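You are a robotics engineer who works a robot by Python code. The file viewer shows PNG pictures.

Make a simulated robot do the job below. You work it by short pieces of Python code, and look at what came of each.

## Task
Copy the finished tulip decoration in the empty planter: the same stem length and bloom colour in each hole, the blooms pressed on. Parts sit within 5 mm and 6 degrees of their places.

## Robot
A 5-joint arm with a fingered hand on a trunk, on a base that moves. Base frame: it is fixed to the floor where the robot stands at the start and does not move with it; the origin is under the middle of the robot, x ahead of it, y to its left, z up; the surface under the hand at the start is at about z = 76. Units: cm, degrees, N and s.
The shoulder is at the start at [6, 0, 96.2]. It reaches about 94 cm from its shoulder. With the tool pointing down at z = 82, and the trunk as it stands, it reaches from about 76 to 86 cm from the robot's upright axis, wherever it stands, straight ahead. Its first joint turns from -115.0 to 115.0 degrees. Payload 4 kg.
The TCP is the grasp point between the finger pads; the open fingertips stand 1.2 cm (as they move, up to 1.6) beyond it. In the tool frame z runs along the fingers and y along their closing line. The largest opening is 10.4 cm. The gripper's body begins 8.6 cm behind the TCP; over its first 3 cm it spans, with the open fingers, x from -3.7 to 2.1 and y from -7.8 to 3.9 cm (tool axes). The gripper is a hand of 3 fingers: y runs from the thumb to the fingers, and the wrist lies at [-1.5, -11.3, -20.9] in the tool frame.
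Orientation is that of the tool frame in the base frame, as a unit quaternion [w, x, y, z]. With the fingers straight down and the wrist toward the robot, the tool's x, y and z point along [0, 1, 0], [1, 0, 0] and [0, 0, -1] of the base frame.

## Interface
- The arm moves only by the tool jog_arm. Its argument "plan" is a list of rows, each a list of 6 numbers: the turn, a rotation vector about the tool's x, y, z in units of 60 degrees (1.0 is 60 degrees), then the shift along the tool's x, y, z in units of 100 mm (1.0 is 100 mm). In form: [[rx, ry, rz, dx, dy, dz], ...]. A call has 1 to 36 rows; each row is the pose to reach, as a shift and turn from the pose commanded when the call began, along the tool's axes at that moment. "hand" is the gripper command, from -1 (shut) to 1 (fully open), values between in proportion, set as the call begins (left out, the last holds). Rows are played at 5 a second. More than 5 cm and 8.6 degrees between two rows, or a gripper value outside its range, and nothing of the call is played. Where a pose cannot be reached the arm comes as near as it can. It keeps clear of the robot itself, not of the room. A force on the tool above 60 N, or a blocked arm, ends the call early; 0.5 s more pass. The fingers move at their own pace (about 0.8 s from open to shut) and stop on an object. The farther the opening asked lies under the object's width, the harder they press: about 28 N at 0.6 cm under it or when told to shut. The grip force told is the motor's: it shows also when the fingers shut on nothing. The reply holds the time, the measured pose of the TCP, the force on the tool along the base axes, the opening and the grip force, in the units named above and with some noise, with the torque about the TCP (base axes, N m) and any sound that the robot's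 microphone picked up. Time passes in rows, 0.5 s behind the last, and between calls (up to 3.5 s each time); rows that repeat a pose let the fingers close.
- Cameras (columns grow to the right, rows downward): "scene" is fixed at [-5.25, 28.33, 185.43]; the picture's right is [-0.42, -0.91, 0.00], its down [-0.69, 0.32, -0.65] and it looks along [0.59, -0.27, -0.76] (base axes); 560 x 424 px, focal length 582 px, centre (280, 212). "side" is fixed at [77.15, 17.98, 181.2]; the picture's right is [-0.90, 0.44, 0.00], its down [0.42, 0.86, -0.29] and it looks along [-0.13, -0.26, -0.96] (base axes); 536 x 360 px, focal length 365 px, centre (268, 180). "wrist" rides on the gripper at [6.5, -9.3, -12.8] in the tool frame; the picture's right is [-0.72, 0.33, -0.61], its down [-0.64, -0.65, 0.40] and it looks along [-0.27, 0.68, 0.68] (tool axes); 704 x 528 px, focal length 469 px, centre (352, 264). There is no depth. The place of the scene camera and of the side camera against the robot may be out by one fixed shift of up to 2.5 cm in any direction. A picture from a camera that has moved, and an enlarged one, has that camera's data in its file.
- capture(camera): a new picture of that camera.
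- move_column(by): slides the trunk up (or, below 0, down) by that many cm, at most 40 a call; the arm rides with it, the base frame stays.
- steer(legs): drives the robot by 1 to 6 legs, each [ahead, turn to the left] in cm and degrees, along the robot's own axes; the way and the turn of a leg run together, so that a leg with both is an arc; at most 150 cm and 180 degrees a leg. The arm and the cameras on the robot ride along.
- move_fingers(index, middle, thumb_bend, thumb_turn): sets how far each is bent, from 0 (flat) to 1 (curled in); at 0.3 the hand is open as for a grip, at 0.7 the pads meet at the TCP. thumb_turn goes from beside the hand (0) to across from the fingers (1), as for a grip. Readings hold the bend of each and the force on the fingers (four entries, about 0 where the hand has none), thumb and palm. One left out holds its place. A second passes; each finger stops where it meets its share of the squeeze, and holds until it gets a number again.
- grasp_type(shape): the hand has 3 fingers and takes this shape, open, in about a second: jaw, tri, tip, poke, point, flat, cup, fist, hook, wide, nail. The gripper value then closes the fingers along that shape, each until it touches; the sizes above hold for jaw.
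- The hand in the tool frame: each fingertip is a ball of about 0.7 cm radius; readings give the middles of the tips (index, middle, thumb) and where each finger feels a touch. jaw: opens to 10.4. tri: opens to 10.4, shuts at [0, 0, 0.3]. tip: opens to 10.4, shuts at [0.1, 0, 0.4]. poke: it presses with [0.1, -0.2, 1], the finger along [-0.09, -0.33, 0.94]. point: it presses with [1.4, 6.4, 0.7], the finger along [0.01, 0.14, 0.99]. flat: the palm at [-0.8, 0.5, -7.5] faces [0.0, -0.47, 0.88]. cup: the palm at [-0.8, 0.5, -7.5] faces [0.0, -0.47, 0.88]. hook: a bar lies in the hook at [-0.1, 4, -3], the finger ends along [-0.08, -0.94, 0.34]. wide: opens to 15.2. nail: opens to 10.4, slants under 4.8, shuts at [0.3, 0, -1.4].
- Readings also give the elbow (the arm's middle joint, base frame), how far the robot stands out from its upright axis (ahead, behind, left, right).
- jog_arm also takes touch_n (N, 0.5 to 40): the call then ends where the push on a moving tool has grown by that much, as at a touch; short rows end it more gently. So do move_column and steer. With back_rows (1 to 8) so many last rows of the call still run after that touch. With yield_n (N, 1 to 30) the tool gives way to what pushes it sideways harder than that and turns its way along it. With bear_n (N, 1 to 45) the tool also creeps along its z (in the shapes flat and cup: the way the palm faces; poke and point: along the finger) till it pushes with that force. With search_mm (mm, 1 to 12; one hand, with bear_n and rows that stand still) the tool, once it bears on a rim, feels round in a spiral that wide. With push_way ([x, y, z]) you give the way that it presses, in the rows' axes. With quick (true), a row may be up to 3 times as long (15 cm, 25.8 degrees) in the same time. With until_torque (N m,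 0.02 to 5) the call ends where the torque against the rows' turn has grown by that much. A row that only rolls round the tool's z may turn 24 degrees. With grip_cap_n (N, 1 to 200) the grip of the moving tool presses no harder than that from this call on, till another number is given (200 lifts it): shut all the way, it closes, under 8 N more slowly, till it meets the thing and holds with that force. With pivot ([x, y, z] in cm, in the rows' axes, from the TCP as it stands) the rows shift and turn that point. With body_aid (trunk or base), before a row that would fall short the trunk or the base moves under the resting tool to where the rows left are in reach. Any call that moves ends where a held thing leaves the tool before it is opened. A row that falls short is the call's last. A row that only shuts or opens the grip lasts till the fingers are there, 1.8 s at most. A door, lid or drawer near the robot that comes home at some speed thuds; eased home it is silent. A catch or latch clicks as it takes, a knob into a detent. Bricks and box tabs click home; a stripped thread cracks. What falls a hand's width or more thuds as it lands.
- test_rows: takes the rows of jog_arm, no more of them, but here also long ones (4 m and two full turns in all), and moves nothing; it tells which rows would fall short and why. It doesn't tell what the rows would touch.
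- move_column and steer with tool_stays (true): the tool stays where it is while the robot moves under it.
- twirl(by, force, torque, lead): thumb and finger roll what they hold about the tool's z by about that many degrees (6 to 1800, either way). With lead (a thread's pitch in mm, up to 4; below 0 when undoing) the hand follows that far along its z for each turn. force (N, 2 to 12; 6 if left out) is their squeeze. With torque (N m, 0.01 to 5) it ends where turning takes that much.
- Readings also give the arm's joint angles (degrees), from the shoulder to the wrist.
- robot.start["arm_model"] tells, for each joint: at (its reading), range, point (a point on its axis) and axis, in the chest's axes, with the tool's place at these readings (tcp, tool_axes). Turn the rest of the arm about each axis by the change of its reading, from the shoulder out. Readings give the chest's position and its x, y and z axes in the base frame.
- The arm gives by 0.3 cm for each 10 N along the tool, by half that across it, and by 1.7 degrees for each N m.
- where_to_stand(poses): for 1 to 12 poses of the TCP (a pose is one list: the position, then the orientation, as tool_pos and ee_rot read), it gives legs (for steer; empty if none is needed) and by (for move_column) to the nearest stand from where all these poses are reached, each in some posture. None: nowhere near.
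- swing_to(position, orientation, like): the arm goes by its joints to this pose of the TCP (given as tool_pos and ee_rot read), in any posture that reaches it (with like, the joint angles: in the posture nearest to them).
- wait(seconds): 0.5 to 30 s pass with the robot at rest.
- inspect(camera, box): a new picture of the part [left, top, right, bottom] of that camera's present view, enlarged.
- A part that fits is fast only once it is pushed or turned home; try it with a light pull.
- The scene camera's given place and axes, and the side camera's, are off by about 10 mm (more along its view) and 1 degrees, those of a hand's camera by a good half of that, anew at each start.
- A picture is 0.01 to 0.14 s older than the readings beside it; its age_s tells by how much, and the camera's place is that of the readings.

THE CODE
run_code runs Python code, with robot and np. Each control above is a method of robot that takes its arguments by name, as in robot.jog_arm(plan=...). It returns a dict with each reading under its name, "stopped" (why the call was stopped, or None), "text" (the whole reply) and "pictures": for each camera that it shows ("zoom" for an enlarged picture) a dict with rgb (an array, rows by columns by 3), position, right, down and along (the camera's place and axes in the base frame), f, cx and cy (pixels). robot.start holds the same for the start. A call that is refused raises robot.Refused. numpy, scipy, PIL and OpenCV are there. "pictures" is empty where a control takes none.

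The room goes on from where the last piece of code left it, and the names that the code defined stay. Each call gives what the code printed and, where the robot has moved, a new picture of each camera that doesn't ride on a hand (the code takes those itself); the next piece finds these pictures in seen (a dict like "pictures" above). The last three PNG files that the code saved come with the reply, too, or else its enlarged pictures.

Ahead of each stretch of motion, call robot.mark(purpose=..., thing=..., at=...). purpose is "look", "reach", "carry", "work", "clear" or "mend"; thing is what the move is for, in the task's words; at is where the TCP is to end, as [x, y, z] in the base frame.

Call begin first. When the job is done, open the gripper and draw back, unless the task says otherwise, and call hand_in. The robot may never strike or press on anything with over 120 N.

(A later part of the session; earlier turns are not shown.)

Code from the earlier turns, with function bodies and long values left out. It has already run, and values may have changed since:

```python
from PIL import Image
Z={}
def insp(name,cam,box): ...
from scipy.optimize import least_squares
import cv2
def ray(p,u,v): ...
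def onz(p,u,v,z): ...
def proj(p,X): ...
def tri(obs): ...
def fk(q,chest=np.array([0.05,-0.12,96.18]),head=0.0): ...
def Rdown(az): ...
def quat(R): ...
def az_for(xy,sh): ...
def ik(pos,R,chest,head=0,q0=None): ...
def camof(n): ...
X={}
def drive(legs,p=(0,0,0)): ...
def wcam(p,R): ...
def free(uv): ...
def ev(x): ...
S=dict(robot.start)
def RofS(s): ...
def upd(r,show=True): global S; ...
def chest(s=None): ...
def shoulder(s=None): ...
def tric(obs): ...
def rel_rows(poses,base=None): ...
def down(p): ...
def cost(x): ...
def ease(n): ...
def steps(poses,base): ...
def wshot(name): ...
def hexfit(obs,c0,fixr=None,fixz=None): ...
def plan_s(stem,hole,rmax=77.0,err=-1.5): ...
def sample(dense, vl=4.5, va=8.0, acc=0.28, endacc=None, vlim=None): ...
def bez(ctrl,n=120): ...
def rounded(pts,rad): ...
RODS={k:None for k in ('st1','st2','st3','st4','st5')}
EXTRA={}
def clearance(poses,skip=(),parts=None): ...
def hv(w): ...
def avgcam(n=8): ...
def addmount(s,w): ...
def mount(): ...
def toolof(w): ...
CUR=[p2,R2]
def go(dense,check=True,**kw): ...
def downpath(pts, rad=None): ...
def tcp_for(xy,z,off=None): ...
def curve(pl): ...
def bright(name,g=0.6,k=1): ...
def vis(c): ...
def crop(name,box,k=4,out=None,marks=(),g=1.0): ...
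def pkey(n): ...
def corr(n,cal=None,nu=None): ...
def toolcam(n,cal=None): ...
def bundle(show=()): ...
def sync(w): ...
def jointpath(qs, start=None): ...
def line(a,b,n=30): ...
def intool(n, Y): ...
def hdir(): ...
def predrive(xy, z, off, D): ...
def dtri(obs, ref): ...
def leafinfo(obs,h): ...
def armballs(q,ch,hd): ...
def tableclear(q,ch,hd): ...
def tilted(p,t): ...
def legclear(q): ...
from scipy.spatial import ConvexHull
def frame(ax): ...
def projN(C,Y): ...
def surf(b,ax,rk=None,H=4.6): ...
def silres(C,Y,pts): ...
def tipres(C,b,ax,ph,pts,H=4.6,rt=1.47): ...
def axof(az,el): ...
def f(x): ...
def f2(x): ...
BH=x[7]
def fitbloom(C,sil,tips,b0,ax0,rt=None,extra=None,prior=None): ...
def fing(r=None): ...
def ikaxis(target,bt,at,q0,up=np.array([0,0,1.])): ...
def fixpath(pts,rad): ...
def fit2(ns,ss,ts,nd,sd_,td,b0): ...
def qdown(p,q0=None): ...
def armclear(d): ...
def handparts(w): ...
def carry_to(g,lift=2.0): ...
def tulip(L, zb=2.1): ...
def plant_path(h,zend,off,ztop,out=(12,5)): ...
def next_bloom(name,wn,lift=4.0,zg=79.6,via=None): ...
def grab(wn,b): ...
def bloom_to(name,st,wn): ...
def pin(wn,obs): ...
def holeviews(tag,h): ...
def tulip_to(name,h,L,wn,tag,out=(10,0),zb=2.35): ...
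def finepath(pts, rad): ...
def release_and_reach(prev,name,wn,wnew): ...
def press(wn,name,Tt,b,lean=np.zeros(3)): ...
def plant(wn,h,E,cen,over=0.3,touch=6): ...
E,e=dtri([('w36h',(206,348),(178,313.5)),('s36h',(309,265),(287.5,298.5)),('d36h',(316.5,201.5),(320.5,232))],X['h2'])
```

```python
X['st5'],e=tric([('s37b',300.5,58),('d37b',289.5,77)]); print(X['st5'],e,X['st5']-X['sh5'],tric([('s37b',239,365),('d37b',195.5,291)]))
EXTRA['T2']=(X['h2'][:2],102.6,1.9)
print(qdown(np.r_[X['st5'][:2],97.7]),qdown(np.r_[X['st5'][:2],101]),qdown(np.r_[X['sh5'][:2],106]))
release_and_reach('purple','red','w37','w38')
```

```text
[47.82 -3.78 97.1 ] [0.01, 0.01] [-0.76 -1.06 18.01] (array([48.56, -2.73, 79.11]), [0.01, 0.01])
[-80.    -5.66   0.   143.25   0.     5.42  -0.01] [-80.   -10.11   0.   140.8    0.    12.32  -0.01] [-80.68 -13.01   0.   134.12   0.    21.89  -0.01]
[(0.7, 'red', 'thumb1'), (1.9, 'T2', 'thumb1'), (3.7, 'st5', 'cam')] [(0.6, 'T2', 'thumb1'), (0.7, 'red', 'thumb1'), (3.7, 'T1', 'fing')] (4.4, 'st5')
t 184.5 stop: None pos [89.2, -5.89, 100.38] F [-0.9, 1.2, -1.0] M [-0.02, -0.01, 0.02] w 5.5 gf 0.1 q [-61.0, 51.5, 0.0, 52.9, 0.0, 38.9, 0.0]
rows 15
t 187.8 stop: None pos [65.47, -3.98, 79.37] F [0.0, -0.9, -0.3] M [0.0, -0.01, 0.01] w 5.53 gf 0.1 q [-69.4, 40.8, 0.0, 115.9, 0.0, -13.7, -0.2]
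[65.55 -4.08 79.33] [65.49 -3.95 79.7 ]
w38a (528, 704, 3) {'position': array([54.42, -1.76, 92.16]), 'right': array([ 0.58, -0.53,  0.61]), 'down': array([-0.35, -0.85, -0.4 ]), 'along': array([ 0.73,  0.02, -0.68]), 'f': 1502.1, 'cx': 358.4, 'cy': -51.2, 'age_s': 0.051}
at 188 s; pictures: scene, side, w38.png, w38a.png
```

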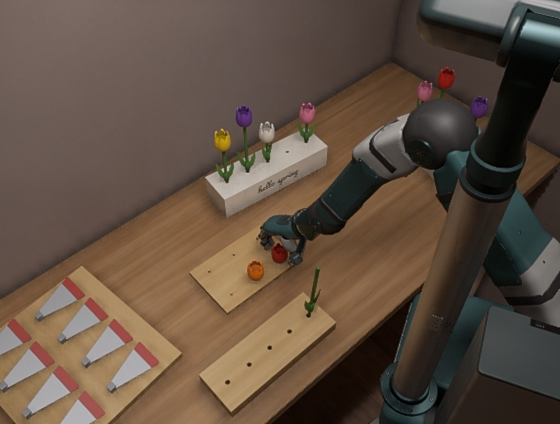

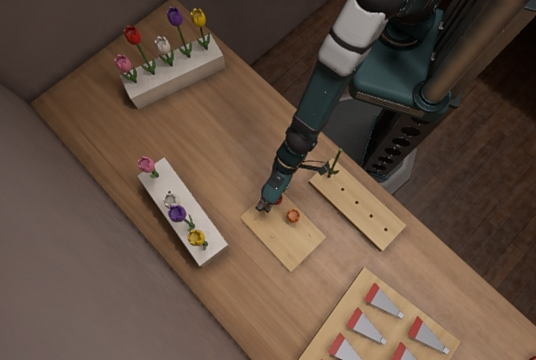

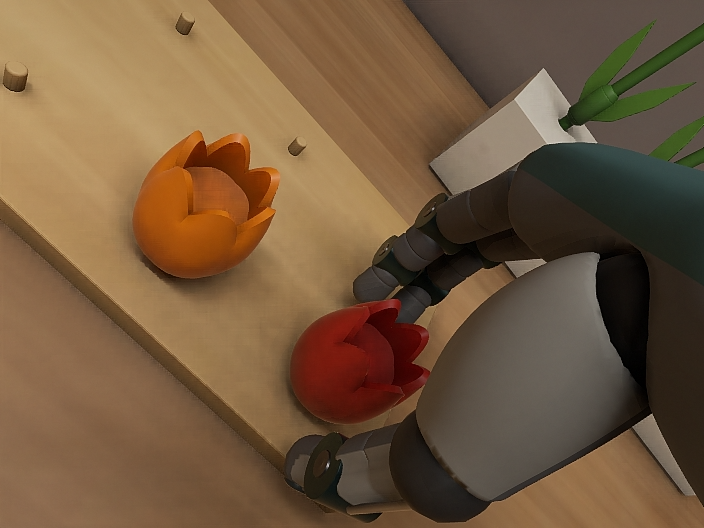

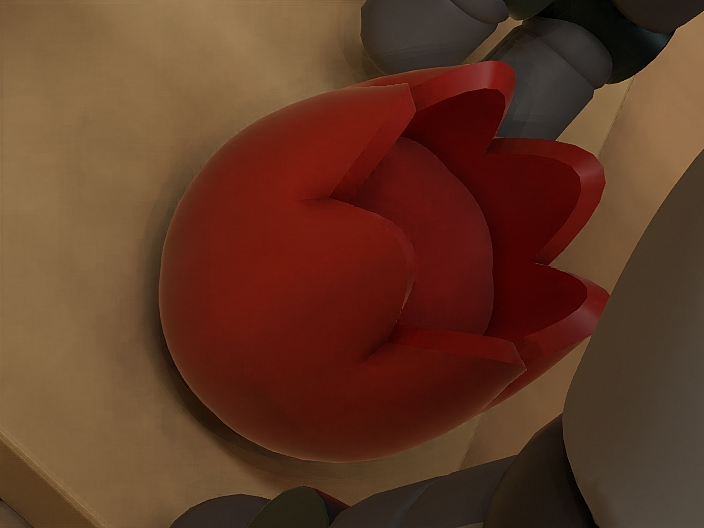

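```python
s38=[(345,89),(295,103),(243,129),(200,170),(172,222),(159,290),(167,345),(192,393),(235,432),(285,455),(340,462),(400,452),(450,430)]; t38=[(407,85),(506,64),(601,163),(524,368),(403,249)]
up=toolof(Z['w38'])[1].T@[0,0,1]
b,a_=fitbloom(toolcam('w38a'),s38,t38,[0,0,2.3],[0,0,-1],extra=lambda b,a,ph:(a-up)*300)
del EXTRA['red']
if grab('w38',b): bloom_to('red','st5','w39')
```

```text
bottom [ 0.28 -0.17  2.16] axis [-0.  0. -1.] centre [ 0.27 -0.17  0.06] rms 1.08 sd [0.02 0.03 0.05] [0.18 0.18]
shift [ 0.33  0.03 -0.29]
t 189.6 stop: None pos [65.56, -3.62, 79.84] F [-0.4, -0.7, 0.8] M [0.0, -0.04, 0.03] w 3.17 gf 5.2 q [-69.6, 40.3, 0.0, 116.0, 0.0, -13.2, 0.0]
   forces [3.9, 0.9, 0.0, 0.0, 4.9, 0.1] tips [[0.67, 2.18, 0.4], [-1.1, 2.12, 0.39], [-0.07, -2.49, 0.33]] touch [[0.62, 1.73, 0.4], [-0.77, 1.5, 0.26], [0.06, -1.95, 0.31]] bend [0.58, 0.59, 0.57, 1.0] 
[(3.0, 'orange', 'bloom'), (15.6, 'T1', 'fing2m'), (16.6, 'T2', 'fing2m')] [(1.1, 'st5', 'bloom'), (3.0, 'orange', 'bloom'), (15.6, 'T1', 'fing2m')] (4.3, 'st5')
rows 13
t 192.6 stop: None pos [47.87, -3.68, 100.96] F [0.1, 0.1, -0.4] M [0.0, 0.03, 0.0] w 3.01 gf 6.8 q [-80.1, -9.6, 0.0, 140.5, 0.0, 11.9, 0.5]
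   forces [5.1, 1.5, 0.1, 0.0, 6.7, 0.0] tips [[0.67, 2.18, 0.4], [-1.1, 2.11, 0.3], [-0.07, -2.49, 0.33]] touch [[0.54, 1.75, 0.41], [-0.89, 1.53, 0.22], [0.0, -1.84, 0.42]] bend [0.59, 0.6, 0.58, 1.0] 
[ 47.95  -3.62 100.99] [ 47.97  -3.65 100.85]
w39a (528, 704, 3) {'position': array([ 36.61,  -3.37, 113.84]), 'right': array([ 0.67, -0.43,  0.61]), 'down': array([-0.2 , -0.89, -0.41]), 'along': array([ 0.72,  0.15, -0.68]), 'f': 1502.1, 'cx': 358.4, 'cy': -51.2, 'age_s': 0.028}
at 193 s; pictures: scene, side, w39.png, w39a.png
```

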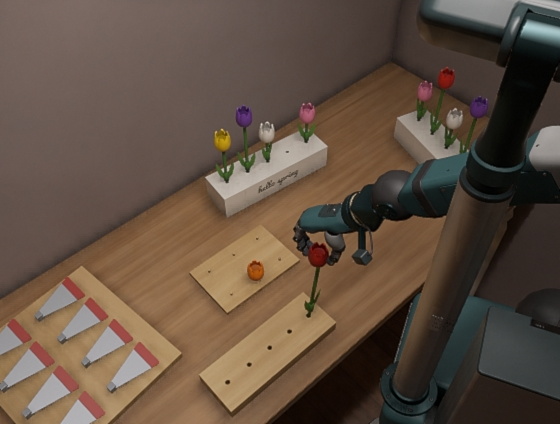

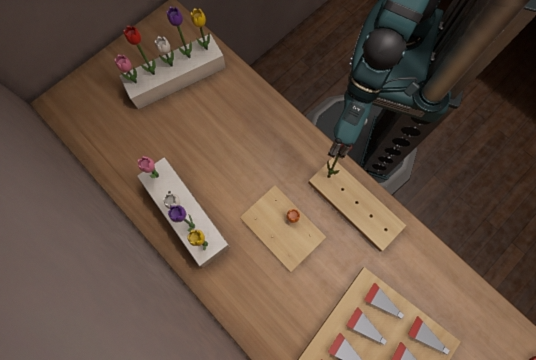

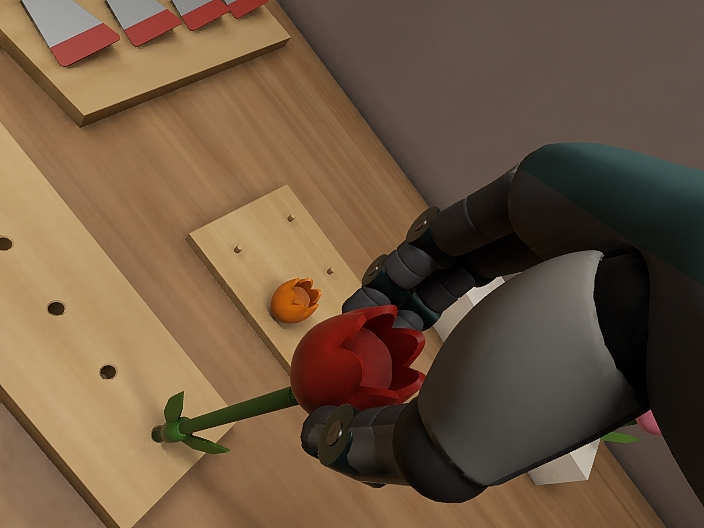

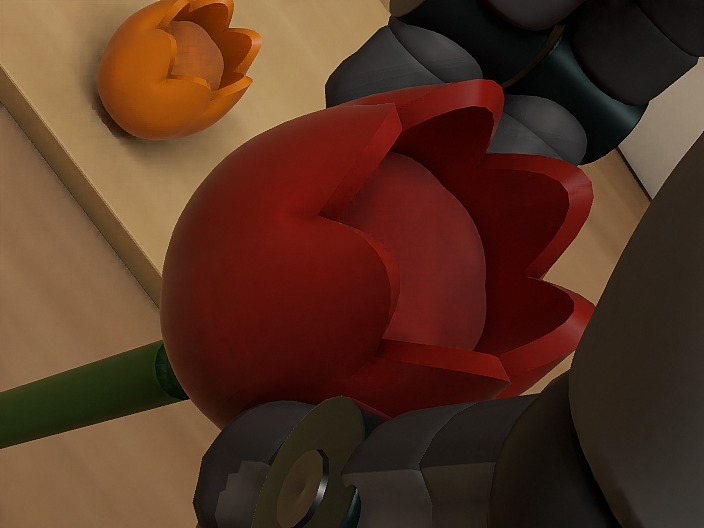

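```python
s39=[(335,107),(290,121),(240,146),(198,187),(172,235),(161,290),(165,345),(182,388),(205,416)]; t39=[(394,104),(495,82),(590,180),(508,382),(385,258)]
b,a_=fitbloom(toolcam('w39a'),s39,t39,[0,0,2.4],[0,0,-1])
pin('w39',[('sh4','w39',(108.5,372)),('sh3','w39',(56.5,308.5)),('t_bl','w39',(287.5,184.5)),('t_fl','w39',(188.5,234))])
Tt=intool('w39',onz(corr('w39a'),177,367,X['st5'][2])); print(Tt,intool('w39',X['st5']))
press('w39','red',Tt,b,lean=np.array([0.72,1.0,0]))
wshot('w40'); addmount(S,Z['w40']); insp('w40a','wrist',[130,280,460,528])
```

```text
bottom [ 0.04 -0.07  2.53] axis [ 0.01 -0.   -1.  ] centre [ 0.06 -0.07  0.43] rms 1.04 sd [0.03 0.07 0.12] [0.75 0.76]
pin [ 0.09  0.01 -0.04 -0.01 -0.   -0.02] [-0.1 -0.2  0.1 -0.1 -0.6  0.3  0.6  0.1]
[ 0.07 -0.29  3.86] [-0.03 -0.27  3.86]
shift [ 0.03 -0.22  0.  ] gap 1.321205900319944
rows 11
t 195.2 stop: None pos [48.54, -2.73, 97.93] F [-0.3, 0.5, 4.6] M [-0.01, 0.02, 0.01] w 3.09 gf 7.3 q [-80.7, -3.8, 0.0, 140.9, 0.0, 5.8, 0.3]
   forces [5.3, 1.5, 0.0, 0.0, 6.6, 0.1] tips [[0.67, 2.18, 0.4], [-1.08, 2.07, 0.33], [0.0, -2.33, 0.17]] touch [[0.55, 1.73, 0.25], [-0.91, 1.51, 0.25], [0.08, -1.93, 0.3]] bend [0.59, 0.6, 0.58, 1.0] snap
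w40a (528, 704, 3) {'position': array([ 37.16,  -2.62, 110.76]), 'right': array([ 0.67, -0.42,  0.61]), 'down': array([-0.18, -0.9 , -0.41]), 'along': array([ 0.72,  0.16, -0.68]), 'f': 999.4, 'cx': 473.4, 'cy': -34.1, 'age_s': 0.032}
at 195 s; pictures: scene, side, w40.png, w40a.png
```

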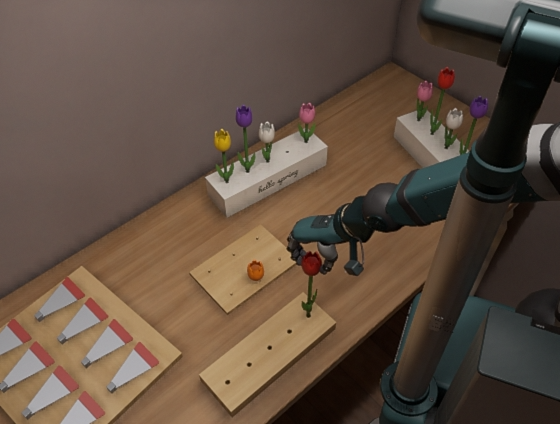

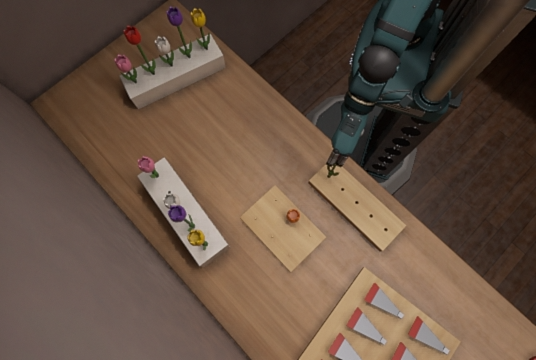

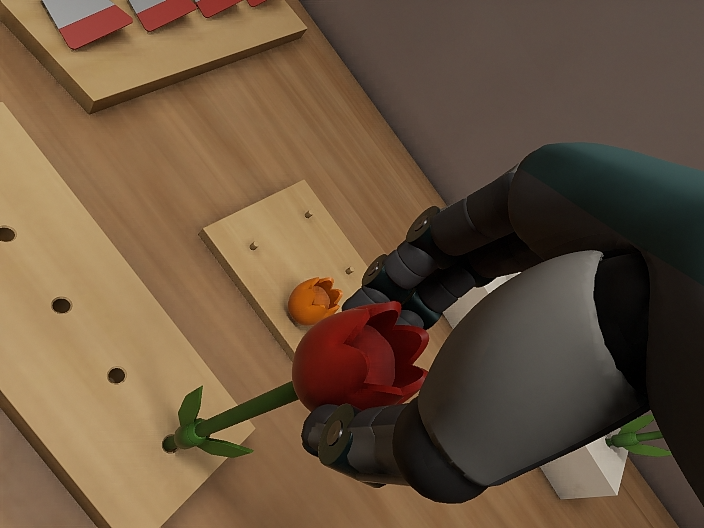

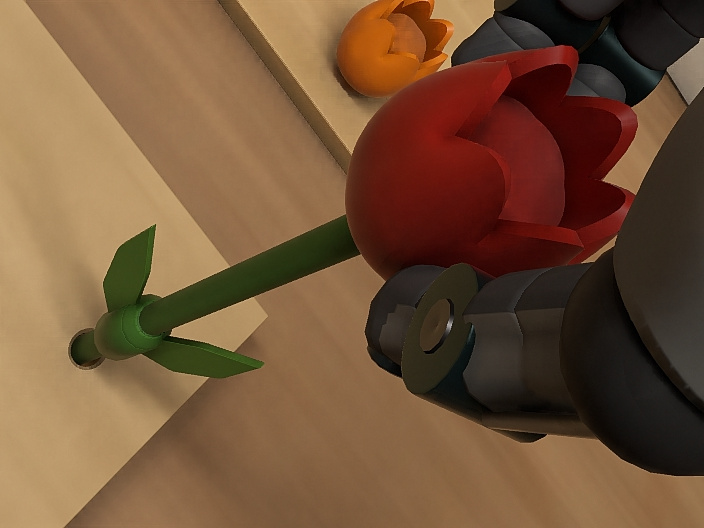

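```python
del RODS['st5']
tulip_to('red','h4',20.5,'w40','41',out=(10,-6),zb=2.6)
```

```text
[(1.8, 'T3', 'leaves'), (1.8, 'T5', 'leaves'), (7.8, 'T2', 'leaves')] (23.3, 'T2') 84.73999999999998
rows 18
t 199.2 stop: None pos [91.47, -17.85, 106.27] F [0.6, -1.1, -0.4] M [-0.02, 0.01, -0.01] w 2.98 gf 7.6 q [-51.8, 49.2, 0.0, 47.3, 0.0, 46.4, -0.2]
   forces [5.3, 1.5, 0.1, 0.0, 6.6, 0.0] tips [[0.67, 2.18, 0.4], [-1.11, 2.13, 0.4], [0.0, -2.33, 0.17]] touch [[0.45, 1.77, 0.27], [-0.9, 1.52, 0.41], [0.01, -1.91, 0.24]] bend [0.59, 0.59, 0.58, 1.0] 
[ 91.29 -17.81 106.27] [ 91.38 -17.99 106.34]
w41h [177.98 315.03]
s41h [282.72 300.12]
d41h [315.38 227.9 ]
at 199 s; pictures: scene, side, w41h.png, s41h.png, d41h.png
```

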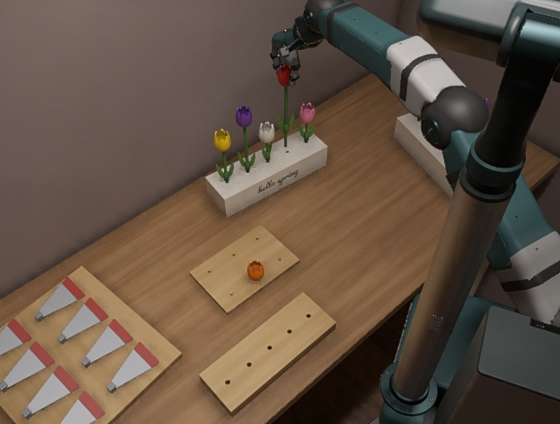

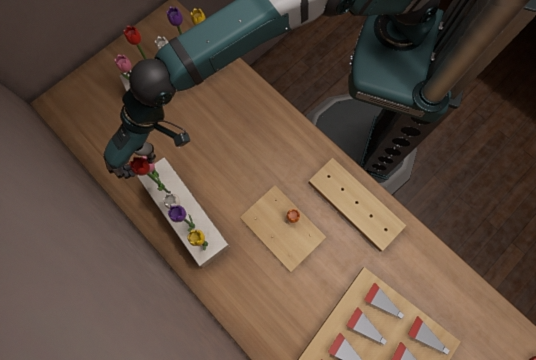

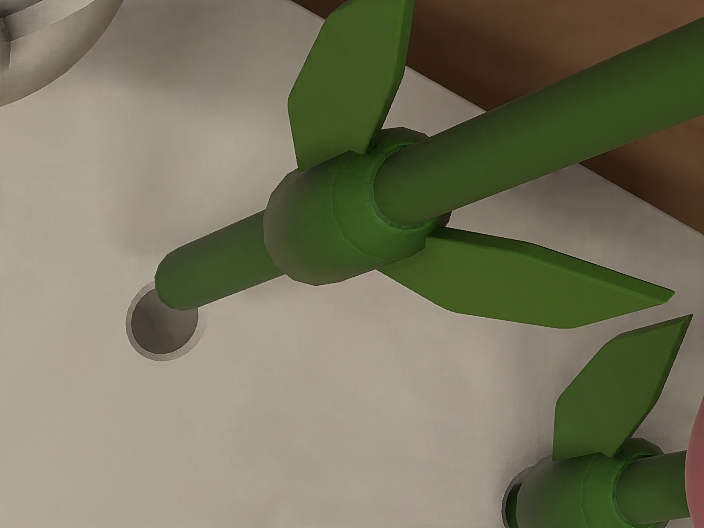

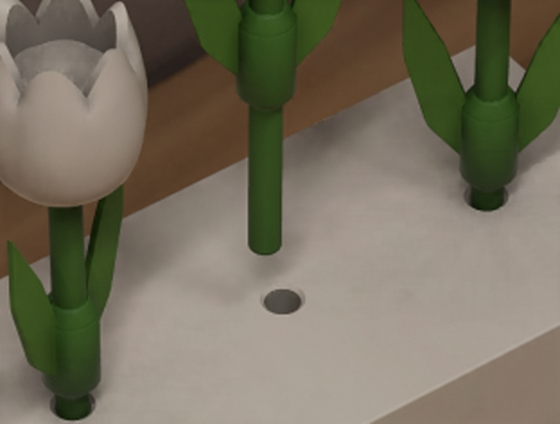

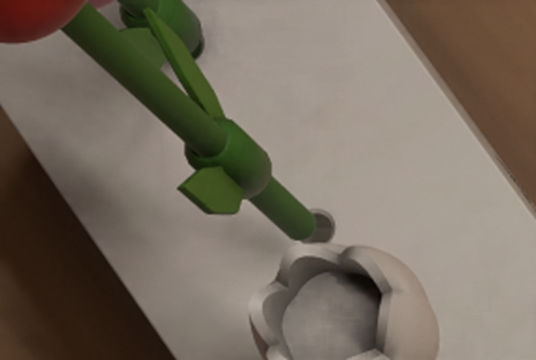

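```python
E,e=dtri([('w41h',(185,277),(166.5,320.5)),('s41h',(265,243.5),(282.5,299.5)),('d41h',(301,224.5),(316.5,226))],X['h4'])
pin('w41',[('h4','w41h',(166.5,320.5))]); print(E,e,E-X['h4'],intool('w41',E))
if max(e)<0.1 and np.linalg.norm((E-X['h4'])[:2])<1.3:
    plant('w41','h4',E,(0.03,-0.08))
    wshot('w42'); addmount(S,Z['w42']); print(toolof(Z['w42'])[0]); insp('s42a','scene',[195,70,335,200])
```

```text
pin [ 0.09 -0.05  0.03 -0.02 -0.04  0.  ] [ 0.2 -0.1]
[ 91.27 -17.53  84.88] [0.03, 0.04, 0.03] [0.03 0.48 1.94] [ 0.4  -0.11 21.42]
rows 17
t 203.1 stop: None pos [91.26, -17.93, 100.3] F [-0.3, -0.4, 5.1] M [-0.01, 0.0, 0.01] w 3.03 gf 7.0 q [-51.7, 50.4, 0.0, 55.0, 0.0, 37.4, 0.1]
   forces [5.5, 1.8, 0.0, 0.0, 7.1, 0.0] tips [[0.67, 2.18, 0.4], [-1.11, 2.13, 0.4], [0.0, -2.33, 0.17]] touch [[0.43, 1.74, 0.26], [-0.87, 1.5, 0.35], [0.02, -1.82, 0.29]] bend [0.59, 0.6, 0.58, 1.0] 
[ 91.27 -17.91 100.24]
s42a (424, 560, 3) {'position': array([ -5.25,  28.33, 185.43]), 'right': array([-0.42, -0.91,  0.  ]), 'down': array([-0.69,  0.32, -0.65]), 'along': array([ 0.59, -0.27, -0.76]), 'f': 1899.7, 'cx': 328.9, 'cy': 463.1, 'age_s': 0.047}
at 203 s; pictures: scene, side, w42.png, s42a.png
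```

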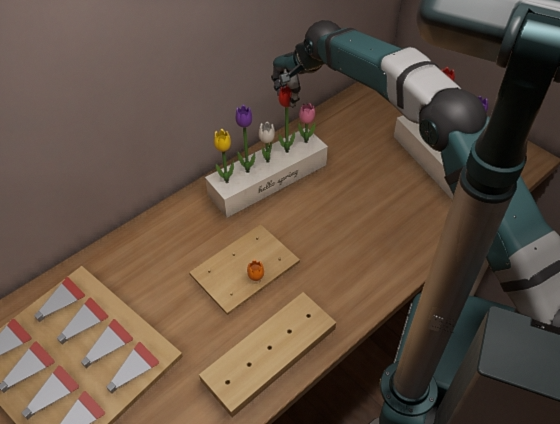

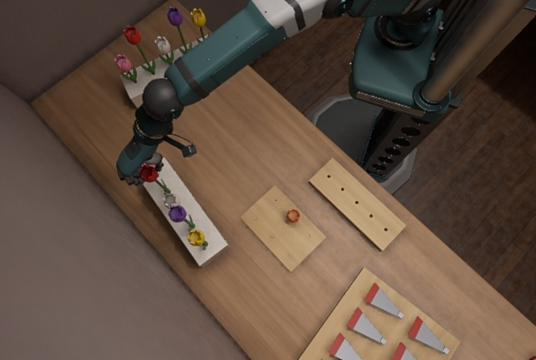

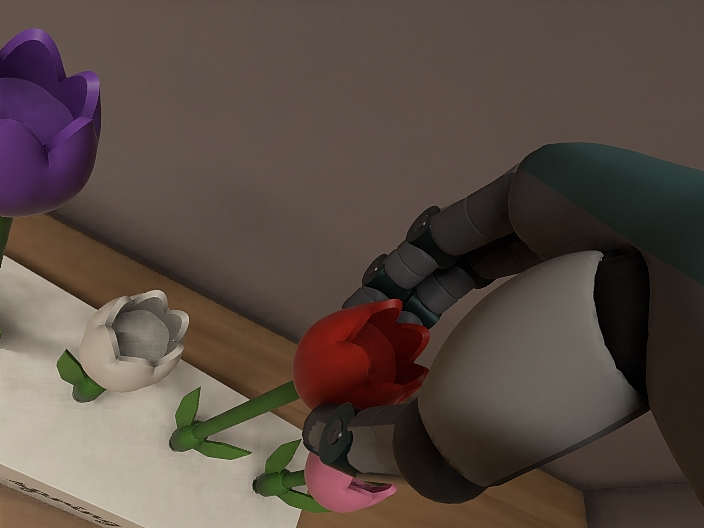

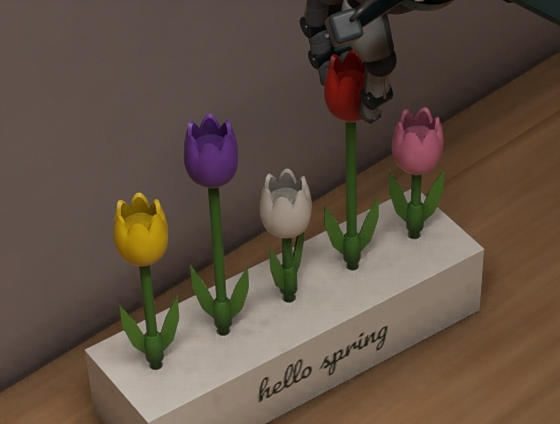

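```python
EXTRA['T4']=(X['h4'][:2],102.6,1.9)
sync(Z['w42']); c0=CUR[0].copy(); a=c0+[0,0,4.5]; g=np.array([66,-22,109.])
pl=list(np.linspace(c0,a,12))+bez([a,a+[0,0,3.5],a+[-10,-1,5],g],80)[1:]; d=curve(pl)
c2=clearance(d,parts=handparts(7)); print(c2,armclear(d))
robot.mark(purpose='clear',thing='red tulip',at=g.tolist())
if c2[0][0]>0.8:
    upd(robot.jog_arm(plan=[[0]*6],hand=hv(7.0)))
    go(d,hand=1,vlim=lambda p: 2.5 if np.linalg.norm(p-c0)<3 else 5); fing()
    insp('sF1','scene',[200,100,293,190]); insp('sF2','scene',[245,80,338,170]); insp('dF','side',[125,148,235,258])
```

```text
[(1.5, 'T4', 'thumb1'), (6.1, 'T5', 'fingm'), (6.6, 'T3', 'thumb1')] (15.4, 'T4')
t 204.8 stop: None pos [91.29, -17.92, 100.28] F [0.0, -0.1, 0.4] M [0.01, -0.02, -0.02] w 6.98 gf 0.1 q [-51.7, 50.3, 0.0, 55.0, 0.0, 37.3, 0.1]
rows 11
t 207.9 stop: None pos [66.19, -22.16, 108.83] F [0.5, 0.4, -0.1] M [-0.01, -0.01, -0.02] w 9.91 gf 0.0 q [-49.5, 2.0, 0.0, 114.0, 0.0, 27.0, -0.2]
   forces [0.0, 0.0, 0.0, 0.0, 0.0, 0.0] tips [[0.51, 5.96, 0.26], [-1.06, 5.95, 0.38], [-0.05, -5.9, 0.22]] touch None bend [0.3, 0.3, 0.34, 0.98] 
sF1 (424, 560, 3) {'position': array([ -5.25,  28.33, 185.43]), 'right': array([-0.42, -0.91,  0.  ]), 'down': array([-0.69,  0.32, -0.65]), 'along': array([ 0.59, -0.27, -0.76]), 'f': 2744.1, 'cx': 437.8, 'cy': 527.6, 'age_s': 0.024}
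sF2 (424, 560, 3) {'position': array([ -5.25,  28.33, 185.43]), 'right': array([-0.42, -0.91,  0.  ]), 'down': array([-0.69,  0.32, -0.65]), 'along': array([ 0.59, -0.27, -0.76]), 'f': 2744.1, 'cx': 225.8, 'cy': 621.9, 'age_s': 0.024}
dF (360, 536, 3) {'position': array([ 77.15,  17.98, 181.2 ]), 'right': array([-0.9 ,  0.44,  0.  ]), 'down': array([ 0.42,  0.86, -0.29]), 'along': array([-0.13, -0.26, -0.96]), 'f': 1195.1, 'cx': 556.0, 'cy': 104.7, 'age_s': 0.042}
at 208 s; pictures: scene, side, sF1.png, sF2.png, dF.png
```

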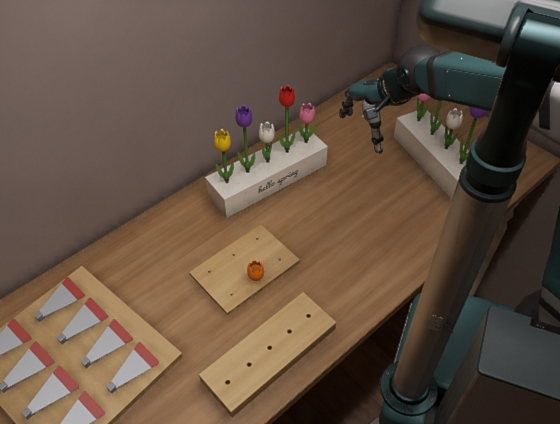

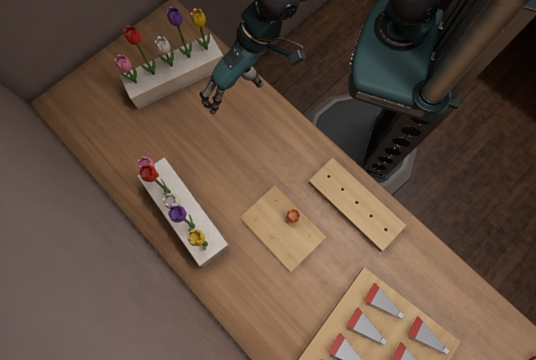

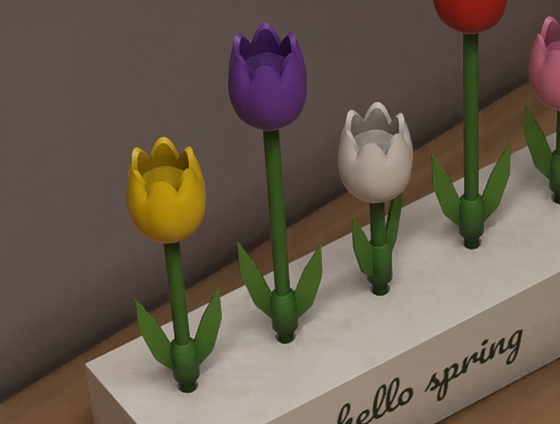

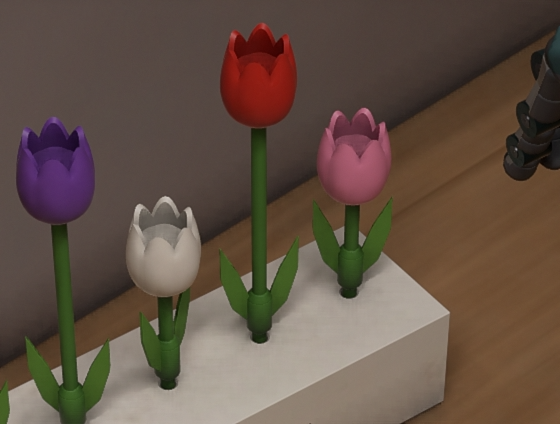

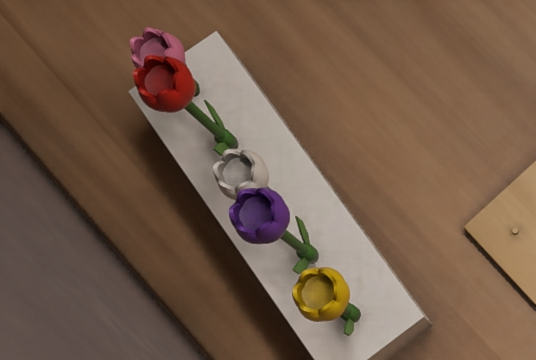

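```python
HT={'h1':11.0,'h2':15.0,'h3':7.0,'h4':15.0,'h5':7.0}
for k,hh in HT.items():
    for n,cam,ref,w_,h_ in (('s','scene','s0',40,30),('d','side','d0',36,24)):
        u,v=proj(corr(ref),X[k]+[0,0,hh+2.3]); l=int(round(u-w_/2)); t=int(round(v-h_/2))
        Z[n+'V'+k]=robot.inspect(camera=cam,box=[l,t,l+w_,t+h_])['pictures']['zoom']
def edges(n,b,ax):
    # outline points of a bloom: strongest colour step along the normals of the predicted outline
    C=corr(n); Y=projN(C,surf(b,ax,H=BH)); hull=Y[ConvexHull(Y).vertices]; lab=cv2.GaussianBlur(cv2.cvtColor(Z[n]['rgb'],cv2.COLOR_RGB2LAB).astype(np.float32),(0,0),1.5)
    cen=hull.mean(0); up=proj(C,np.array(b)+[0,0,4])-proj(C,b); up/=np.linalg.norm(up); side=np.array([-up[1],up[0]]); eq=ConvexHull(Y).equations; out=[]
    px=C['f']/np.linalg.norm(b-C['position'])
    for a in np.radians(np.arange(-100,101,8)):
        if abs(a)<np.radians(18): continue
        dv=-up*np.cos(a)+side*np.sin(a); den=eq[:,:2]@dv; r0=np.min((-(eq[:,:2]@cen+eq[:,2])/den)[den>1e-6])
        rs=r0+np.arange(-0.6*px,0.6*px,0.5); pts=(cen+rs[:,None]*dv-0.5).astype(np.float32)
        col=cv2.remap(lab,pts[:,:1],pts[:,1:],cv2.INTER_LINEAR)[:,0]; gr=np.linalg.norm((col[4:]-col[:-4])*[0.6,1,1],axis=1); i=np.argmax(gr)+2
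        out.append(cen+rs[i]*dv)
    return np.array(out)
tiles=[]
for k,hh in HT.items():
    b=X[k]+[0,0,hh]
    for it in range(3):
        ax=(b-X[k]+[0,0,4]); Es={n:edges(n+'V'+k,b,ax) for n in 'sd'}
        s=least_squares(lambda x:np.concatenate([silres(corr(n+'V'+k),surf(x,x-X[k]+[0,0,4],H=BH),Es[n]) for n in 'sd']),b,loss='cauchy',f_scale=2.0); b=s.x
    o=b-X[k]; print(k,o,'side',round(np.hypot(*o[:2]),2),'tilt',round(np.degrees(np.hypot(*o[:2])/(o[2]+4.05)),1),np.median(np.abs(s.fun)).round(1))
    row=[]
    for n in 'sd':
        im=Z[n+'V'+k]['rgb'].copy(); Y=projN(corr(n+'V'+k),surf(b,b-X[k]+[0,0,4],H=BH))
        cv2.polylines(im,[Y[ConvexHull(Y).vertices].round().astype(np.int32)],True,(0,255,255),1)
        row.append(cv2.resize(im,(320,230)))
    tiles.append(np.vstack(row))
Image.fromarray(np.hstack(tiles)).save('final.png')
print([ (k,(proj(corr('sF2'),X[k])).round(1)) for k in ('pc_fr','h5','h4')],proj(corr('sF1'),X['pc_bl']),proj(corr('dF'),X['pc_fr']),proj(corr('dF'),X['pc_fl']))
```

```text
h1 [ 0.06  0.   11.1 ] side 0.06 tilt 0.2 1.1
h2 [ 0.09 -0.03 15.08] side 0.09 tilt 0.3 1.2
h3 [0.08 0.   7.06] side 0.08 tilt 0.4 1.5
h4 [ 0.15  0.03 15.06] side 0.15 tilt 0.4 1.2
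h5 [ 0.02 -0.03  7.08] side 0.04 tilt 0.2 1.1
[('pc_fr', array([449.1, 312.9])), ('h5', array([349., 293.])), ('h4', array([260. , 337.7]))] [ 84.75 364.82] [216.7   31.37] [424.16 315.92]
at 208 s; pictures: final.png
```

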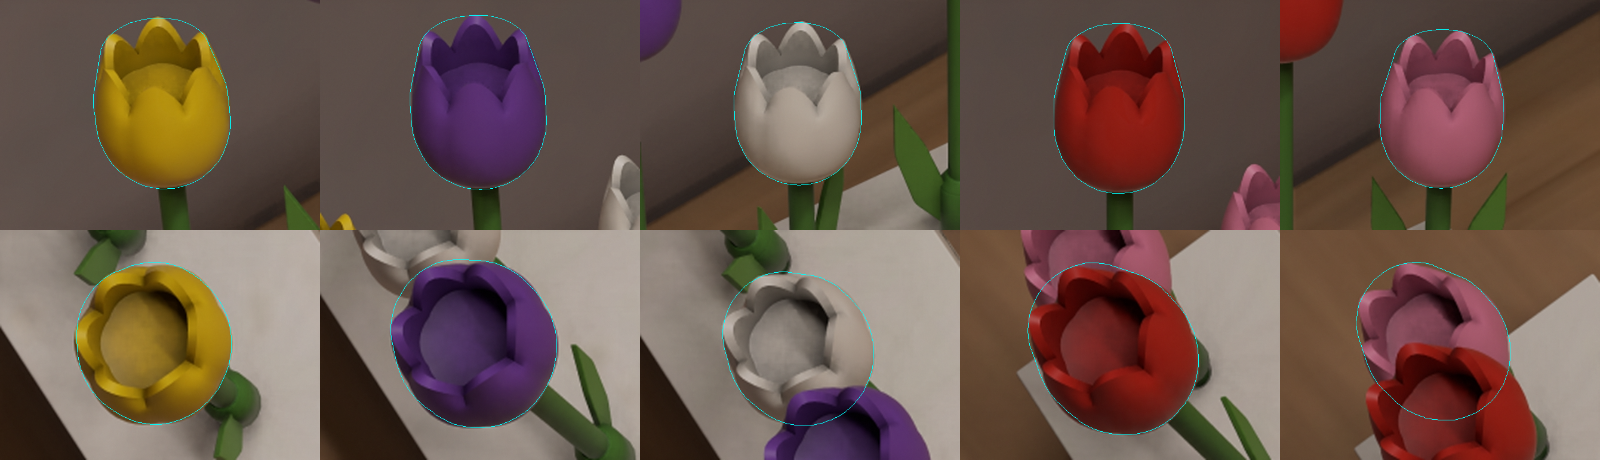

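```python
for nm,n,a,b in (('yellow','sF1',(136,299),(220,288)),('purple','sF1',(238,242),(322,246)),('red','sF1',(431,154),(511,143)),('pink','sF2',(313,200),(392,198)),('white','sF2',(140,311),(190,288))):
    v=onz(corr(n),*a,89.77)-onz(corr(n),*b,89.77); print(nm,round(np.degrees(np.arctan2(v[1],v[0]))-90-10.6),round(np.linalg.norm(v),1))
insp('d_model4','side',[100,0,240,115])
Image.fromarray(np.hstack([Z['d_model']['rgb'],Z['d_model4']['rgb']])).save('cmp.png')
```

```text
yellow -25 4.2
purple -40 4.3
red -25 4.2
pink -34 4.2
white -2 3.0
d_model4 (360, 536, 3) {'position': array([ 77.15,  17.98, 181.2 ]), 'right': array([-0.9 ,  0.44,  0.  ]), 'down': array([ 0.42,  0.86, -0.29]), 'along': array([-0.13, -0.26, -0.96]), 'f': 1143.2, 'cx': 574.8, 'cy': 563.5, 'age_s': 0.042}
at 208 s; pictures: d_model4.png, cmp.png
```

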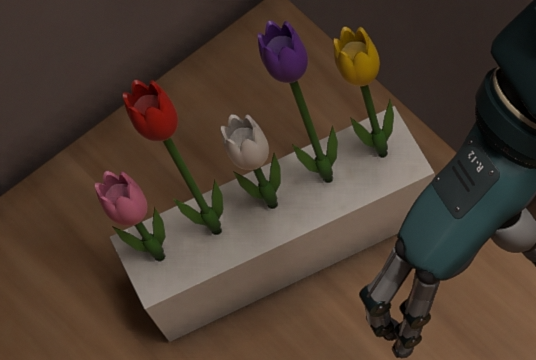

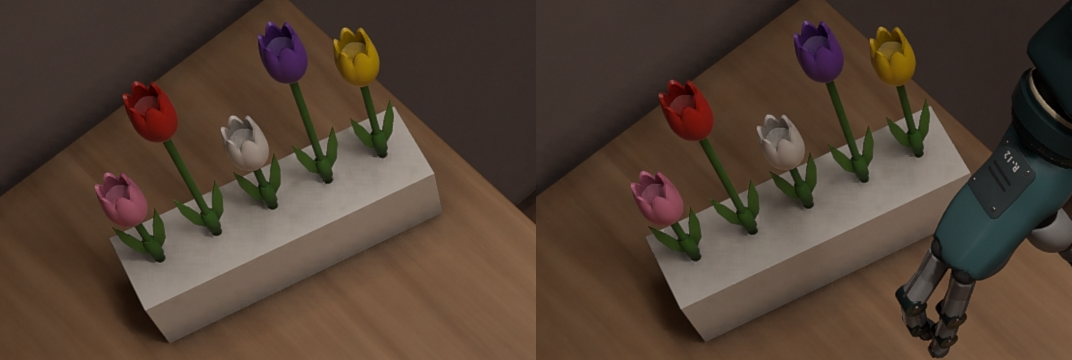

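Request:
hand_in()

```text
Handed in.
```

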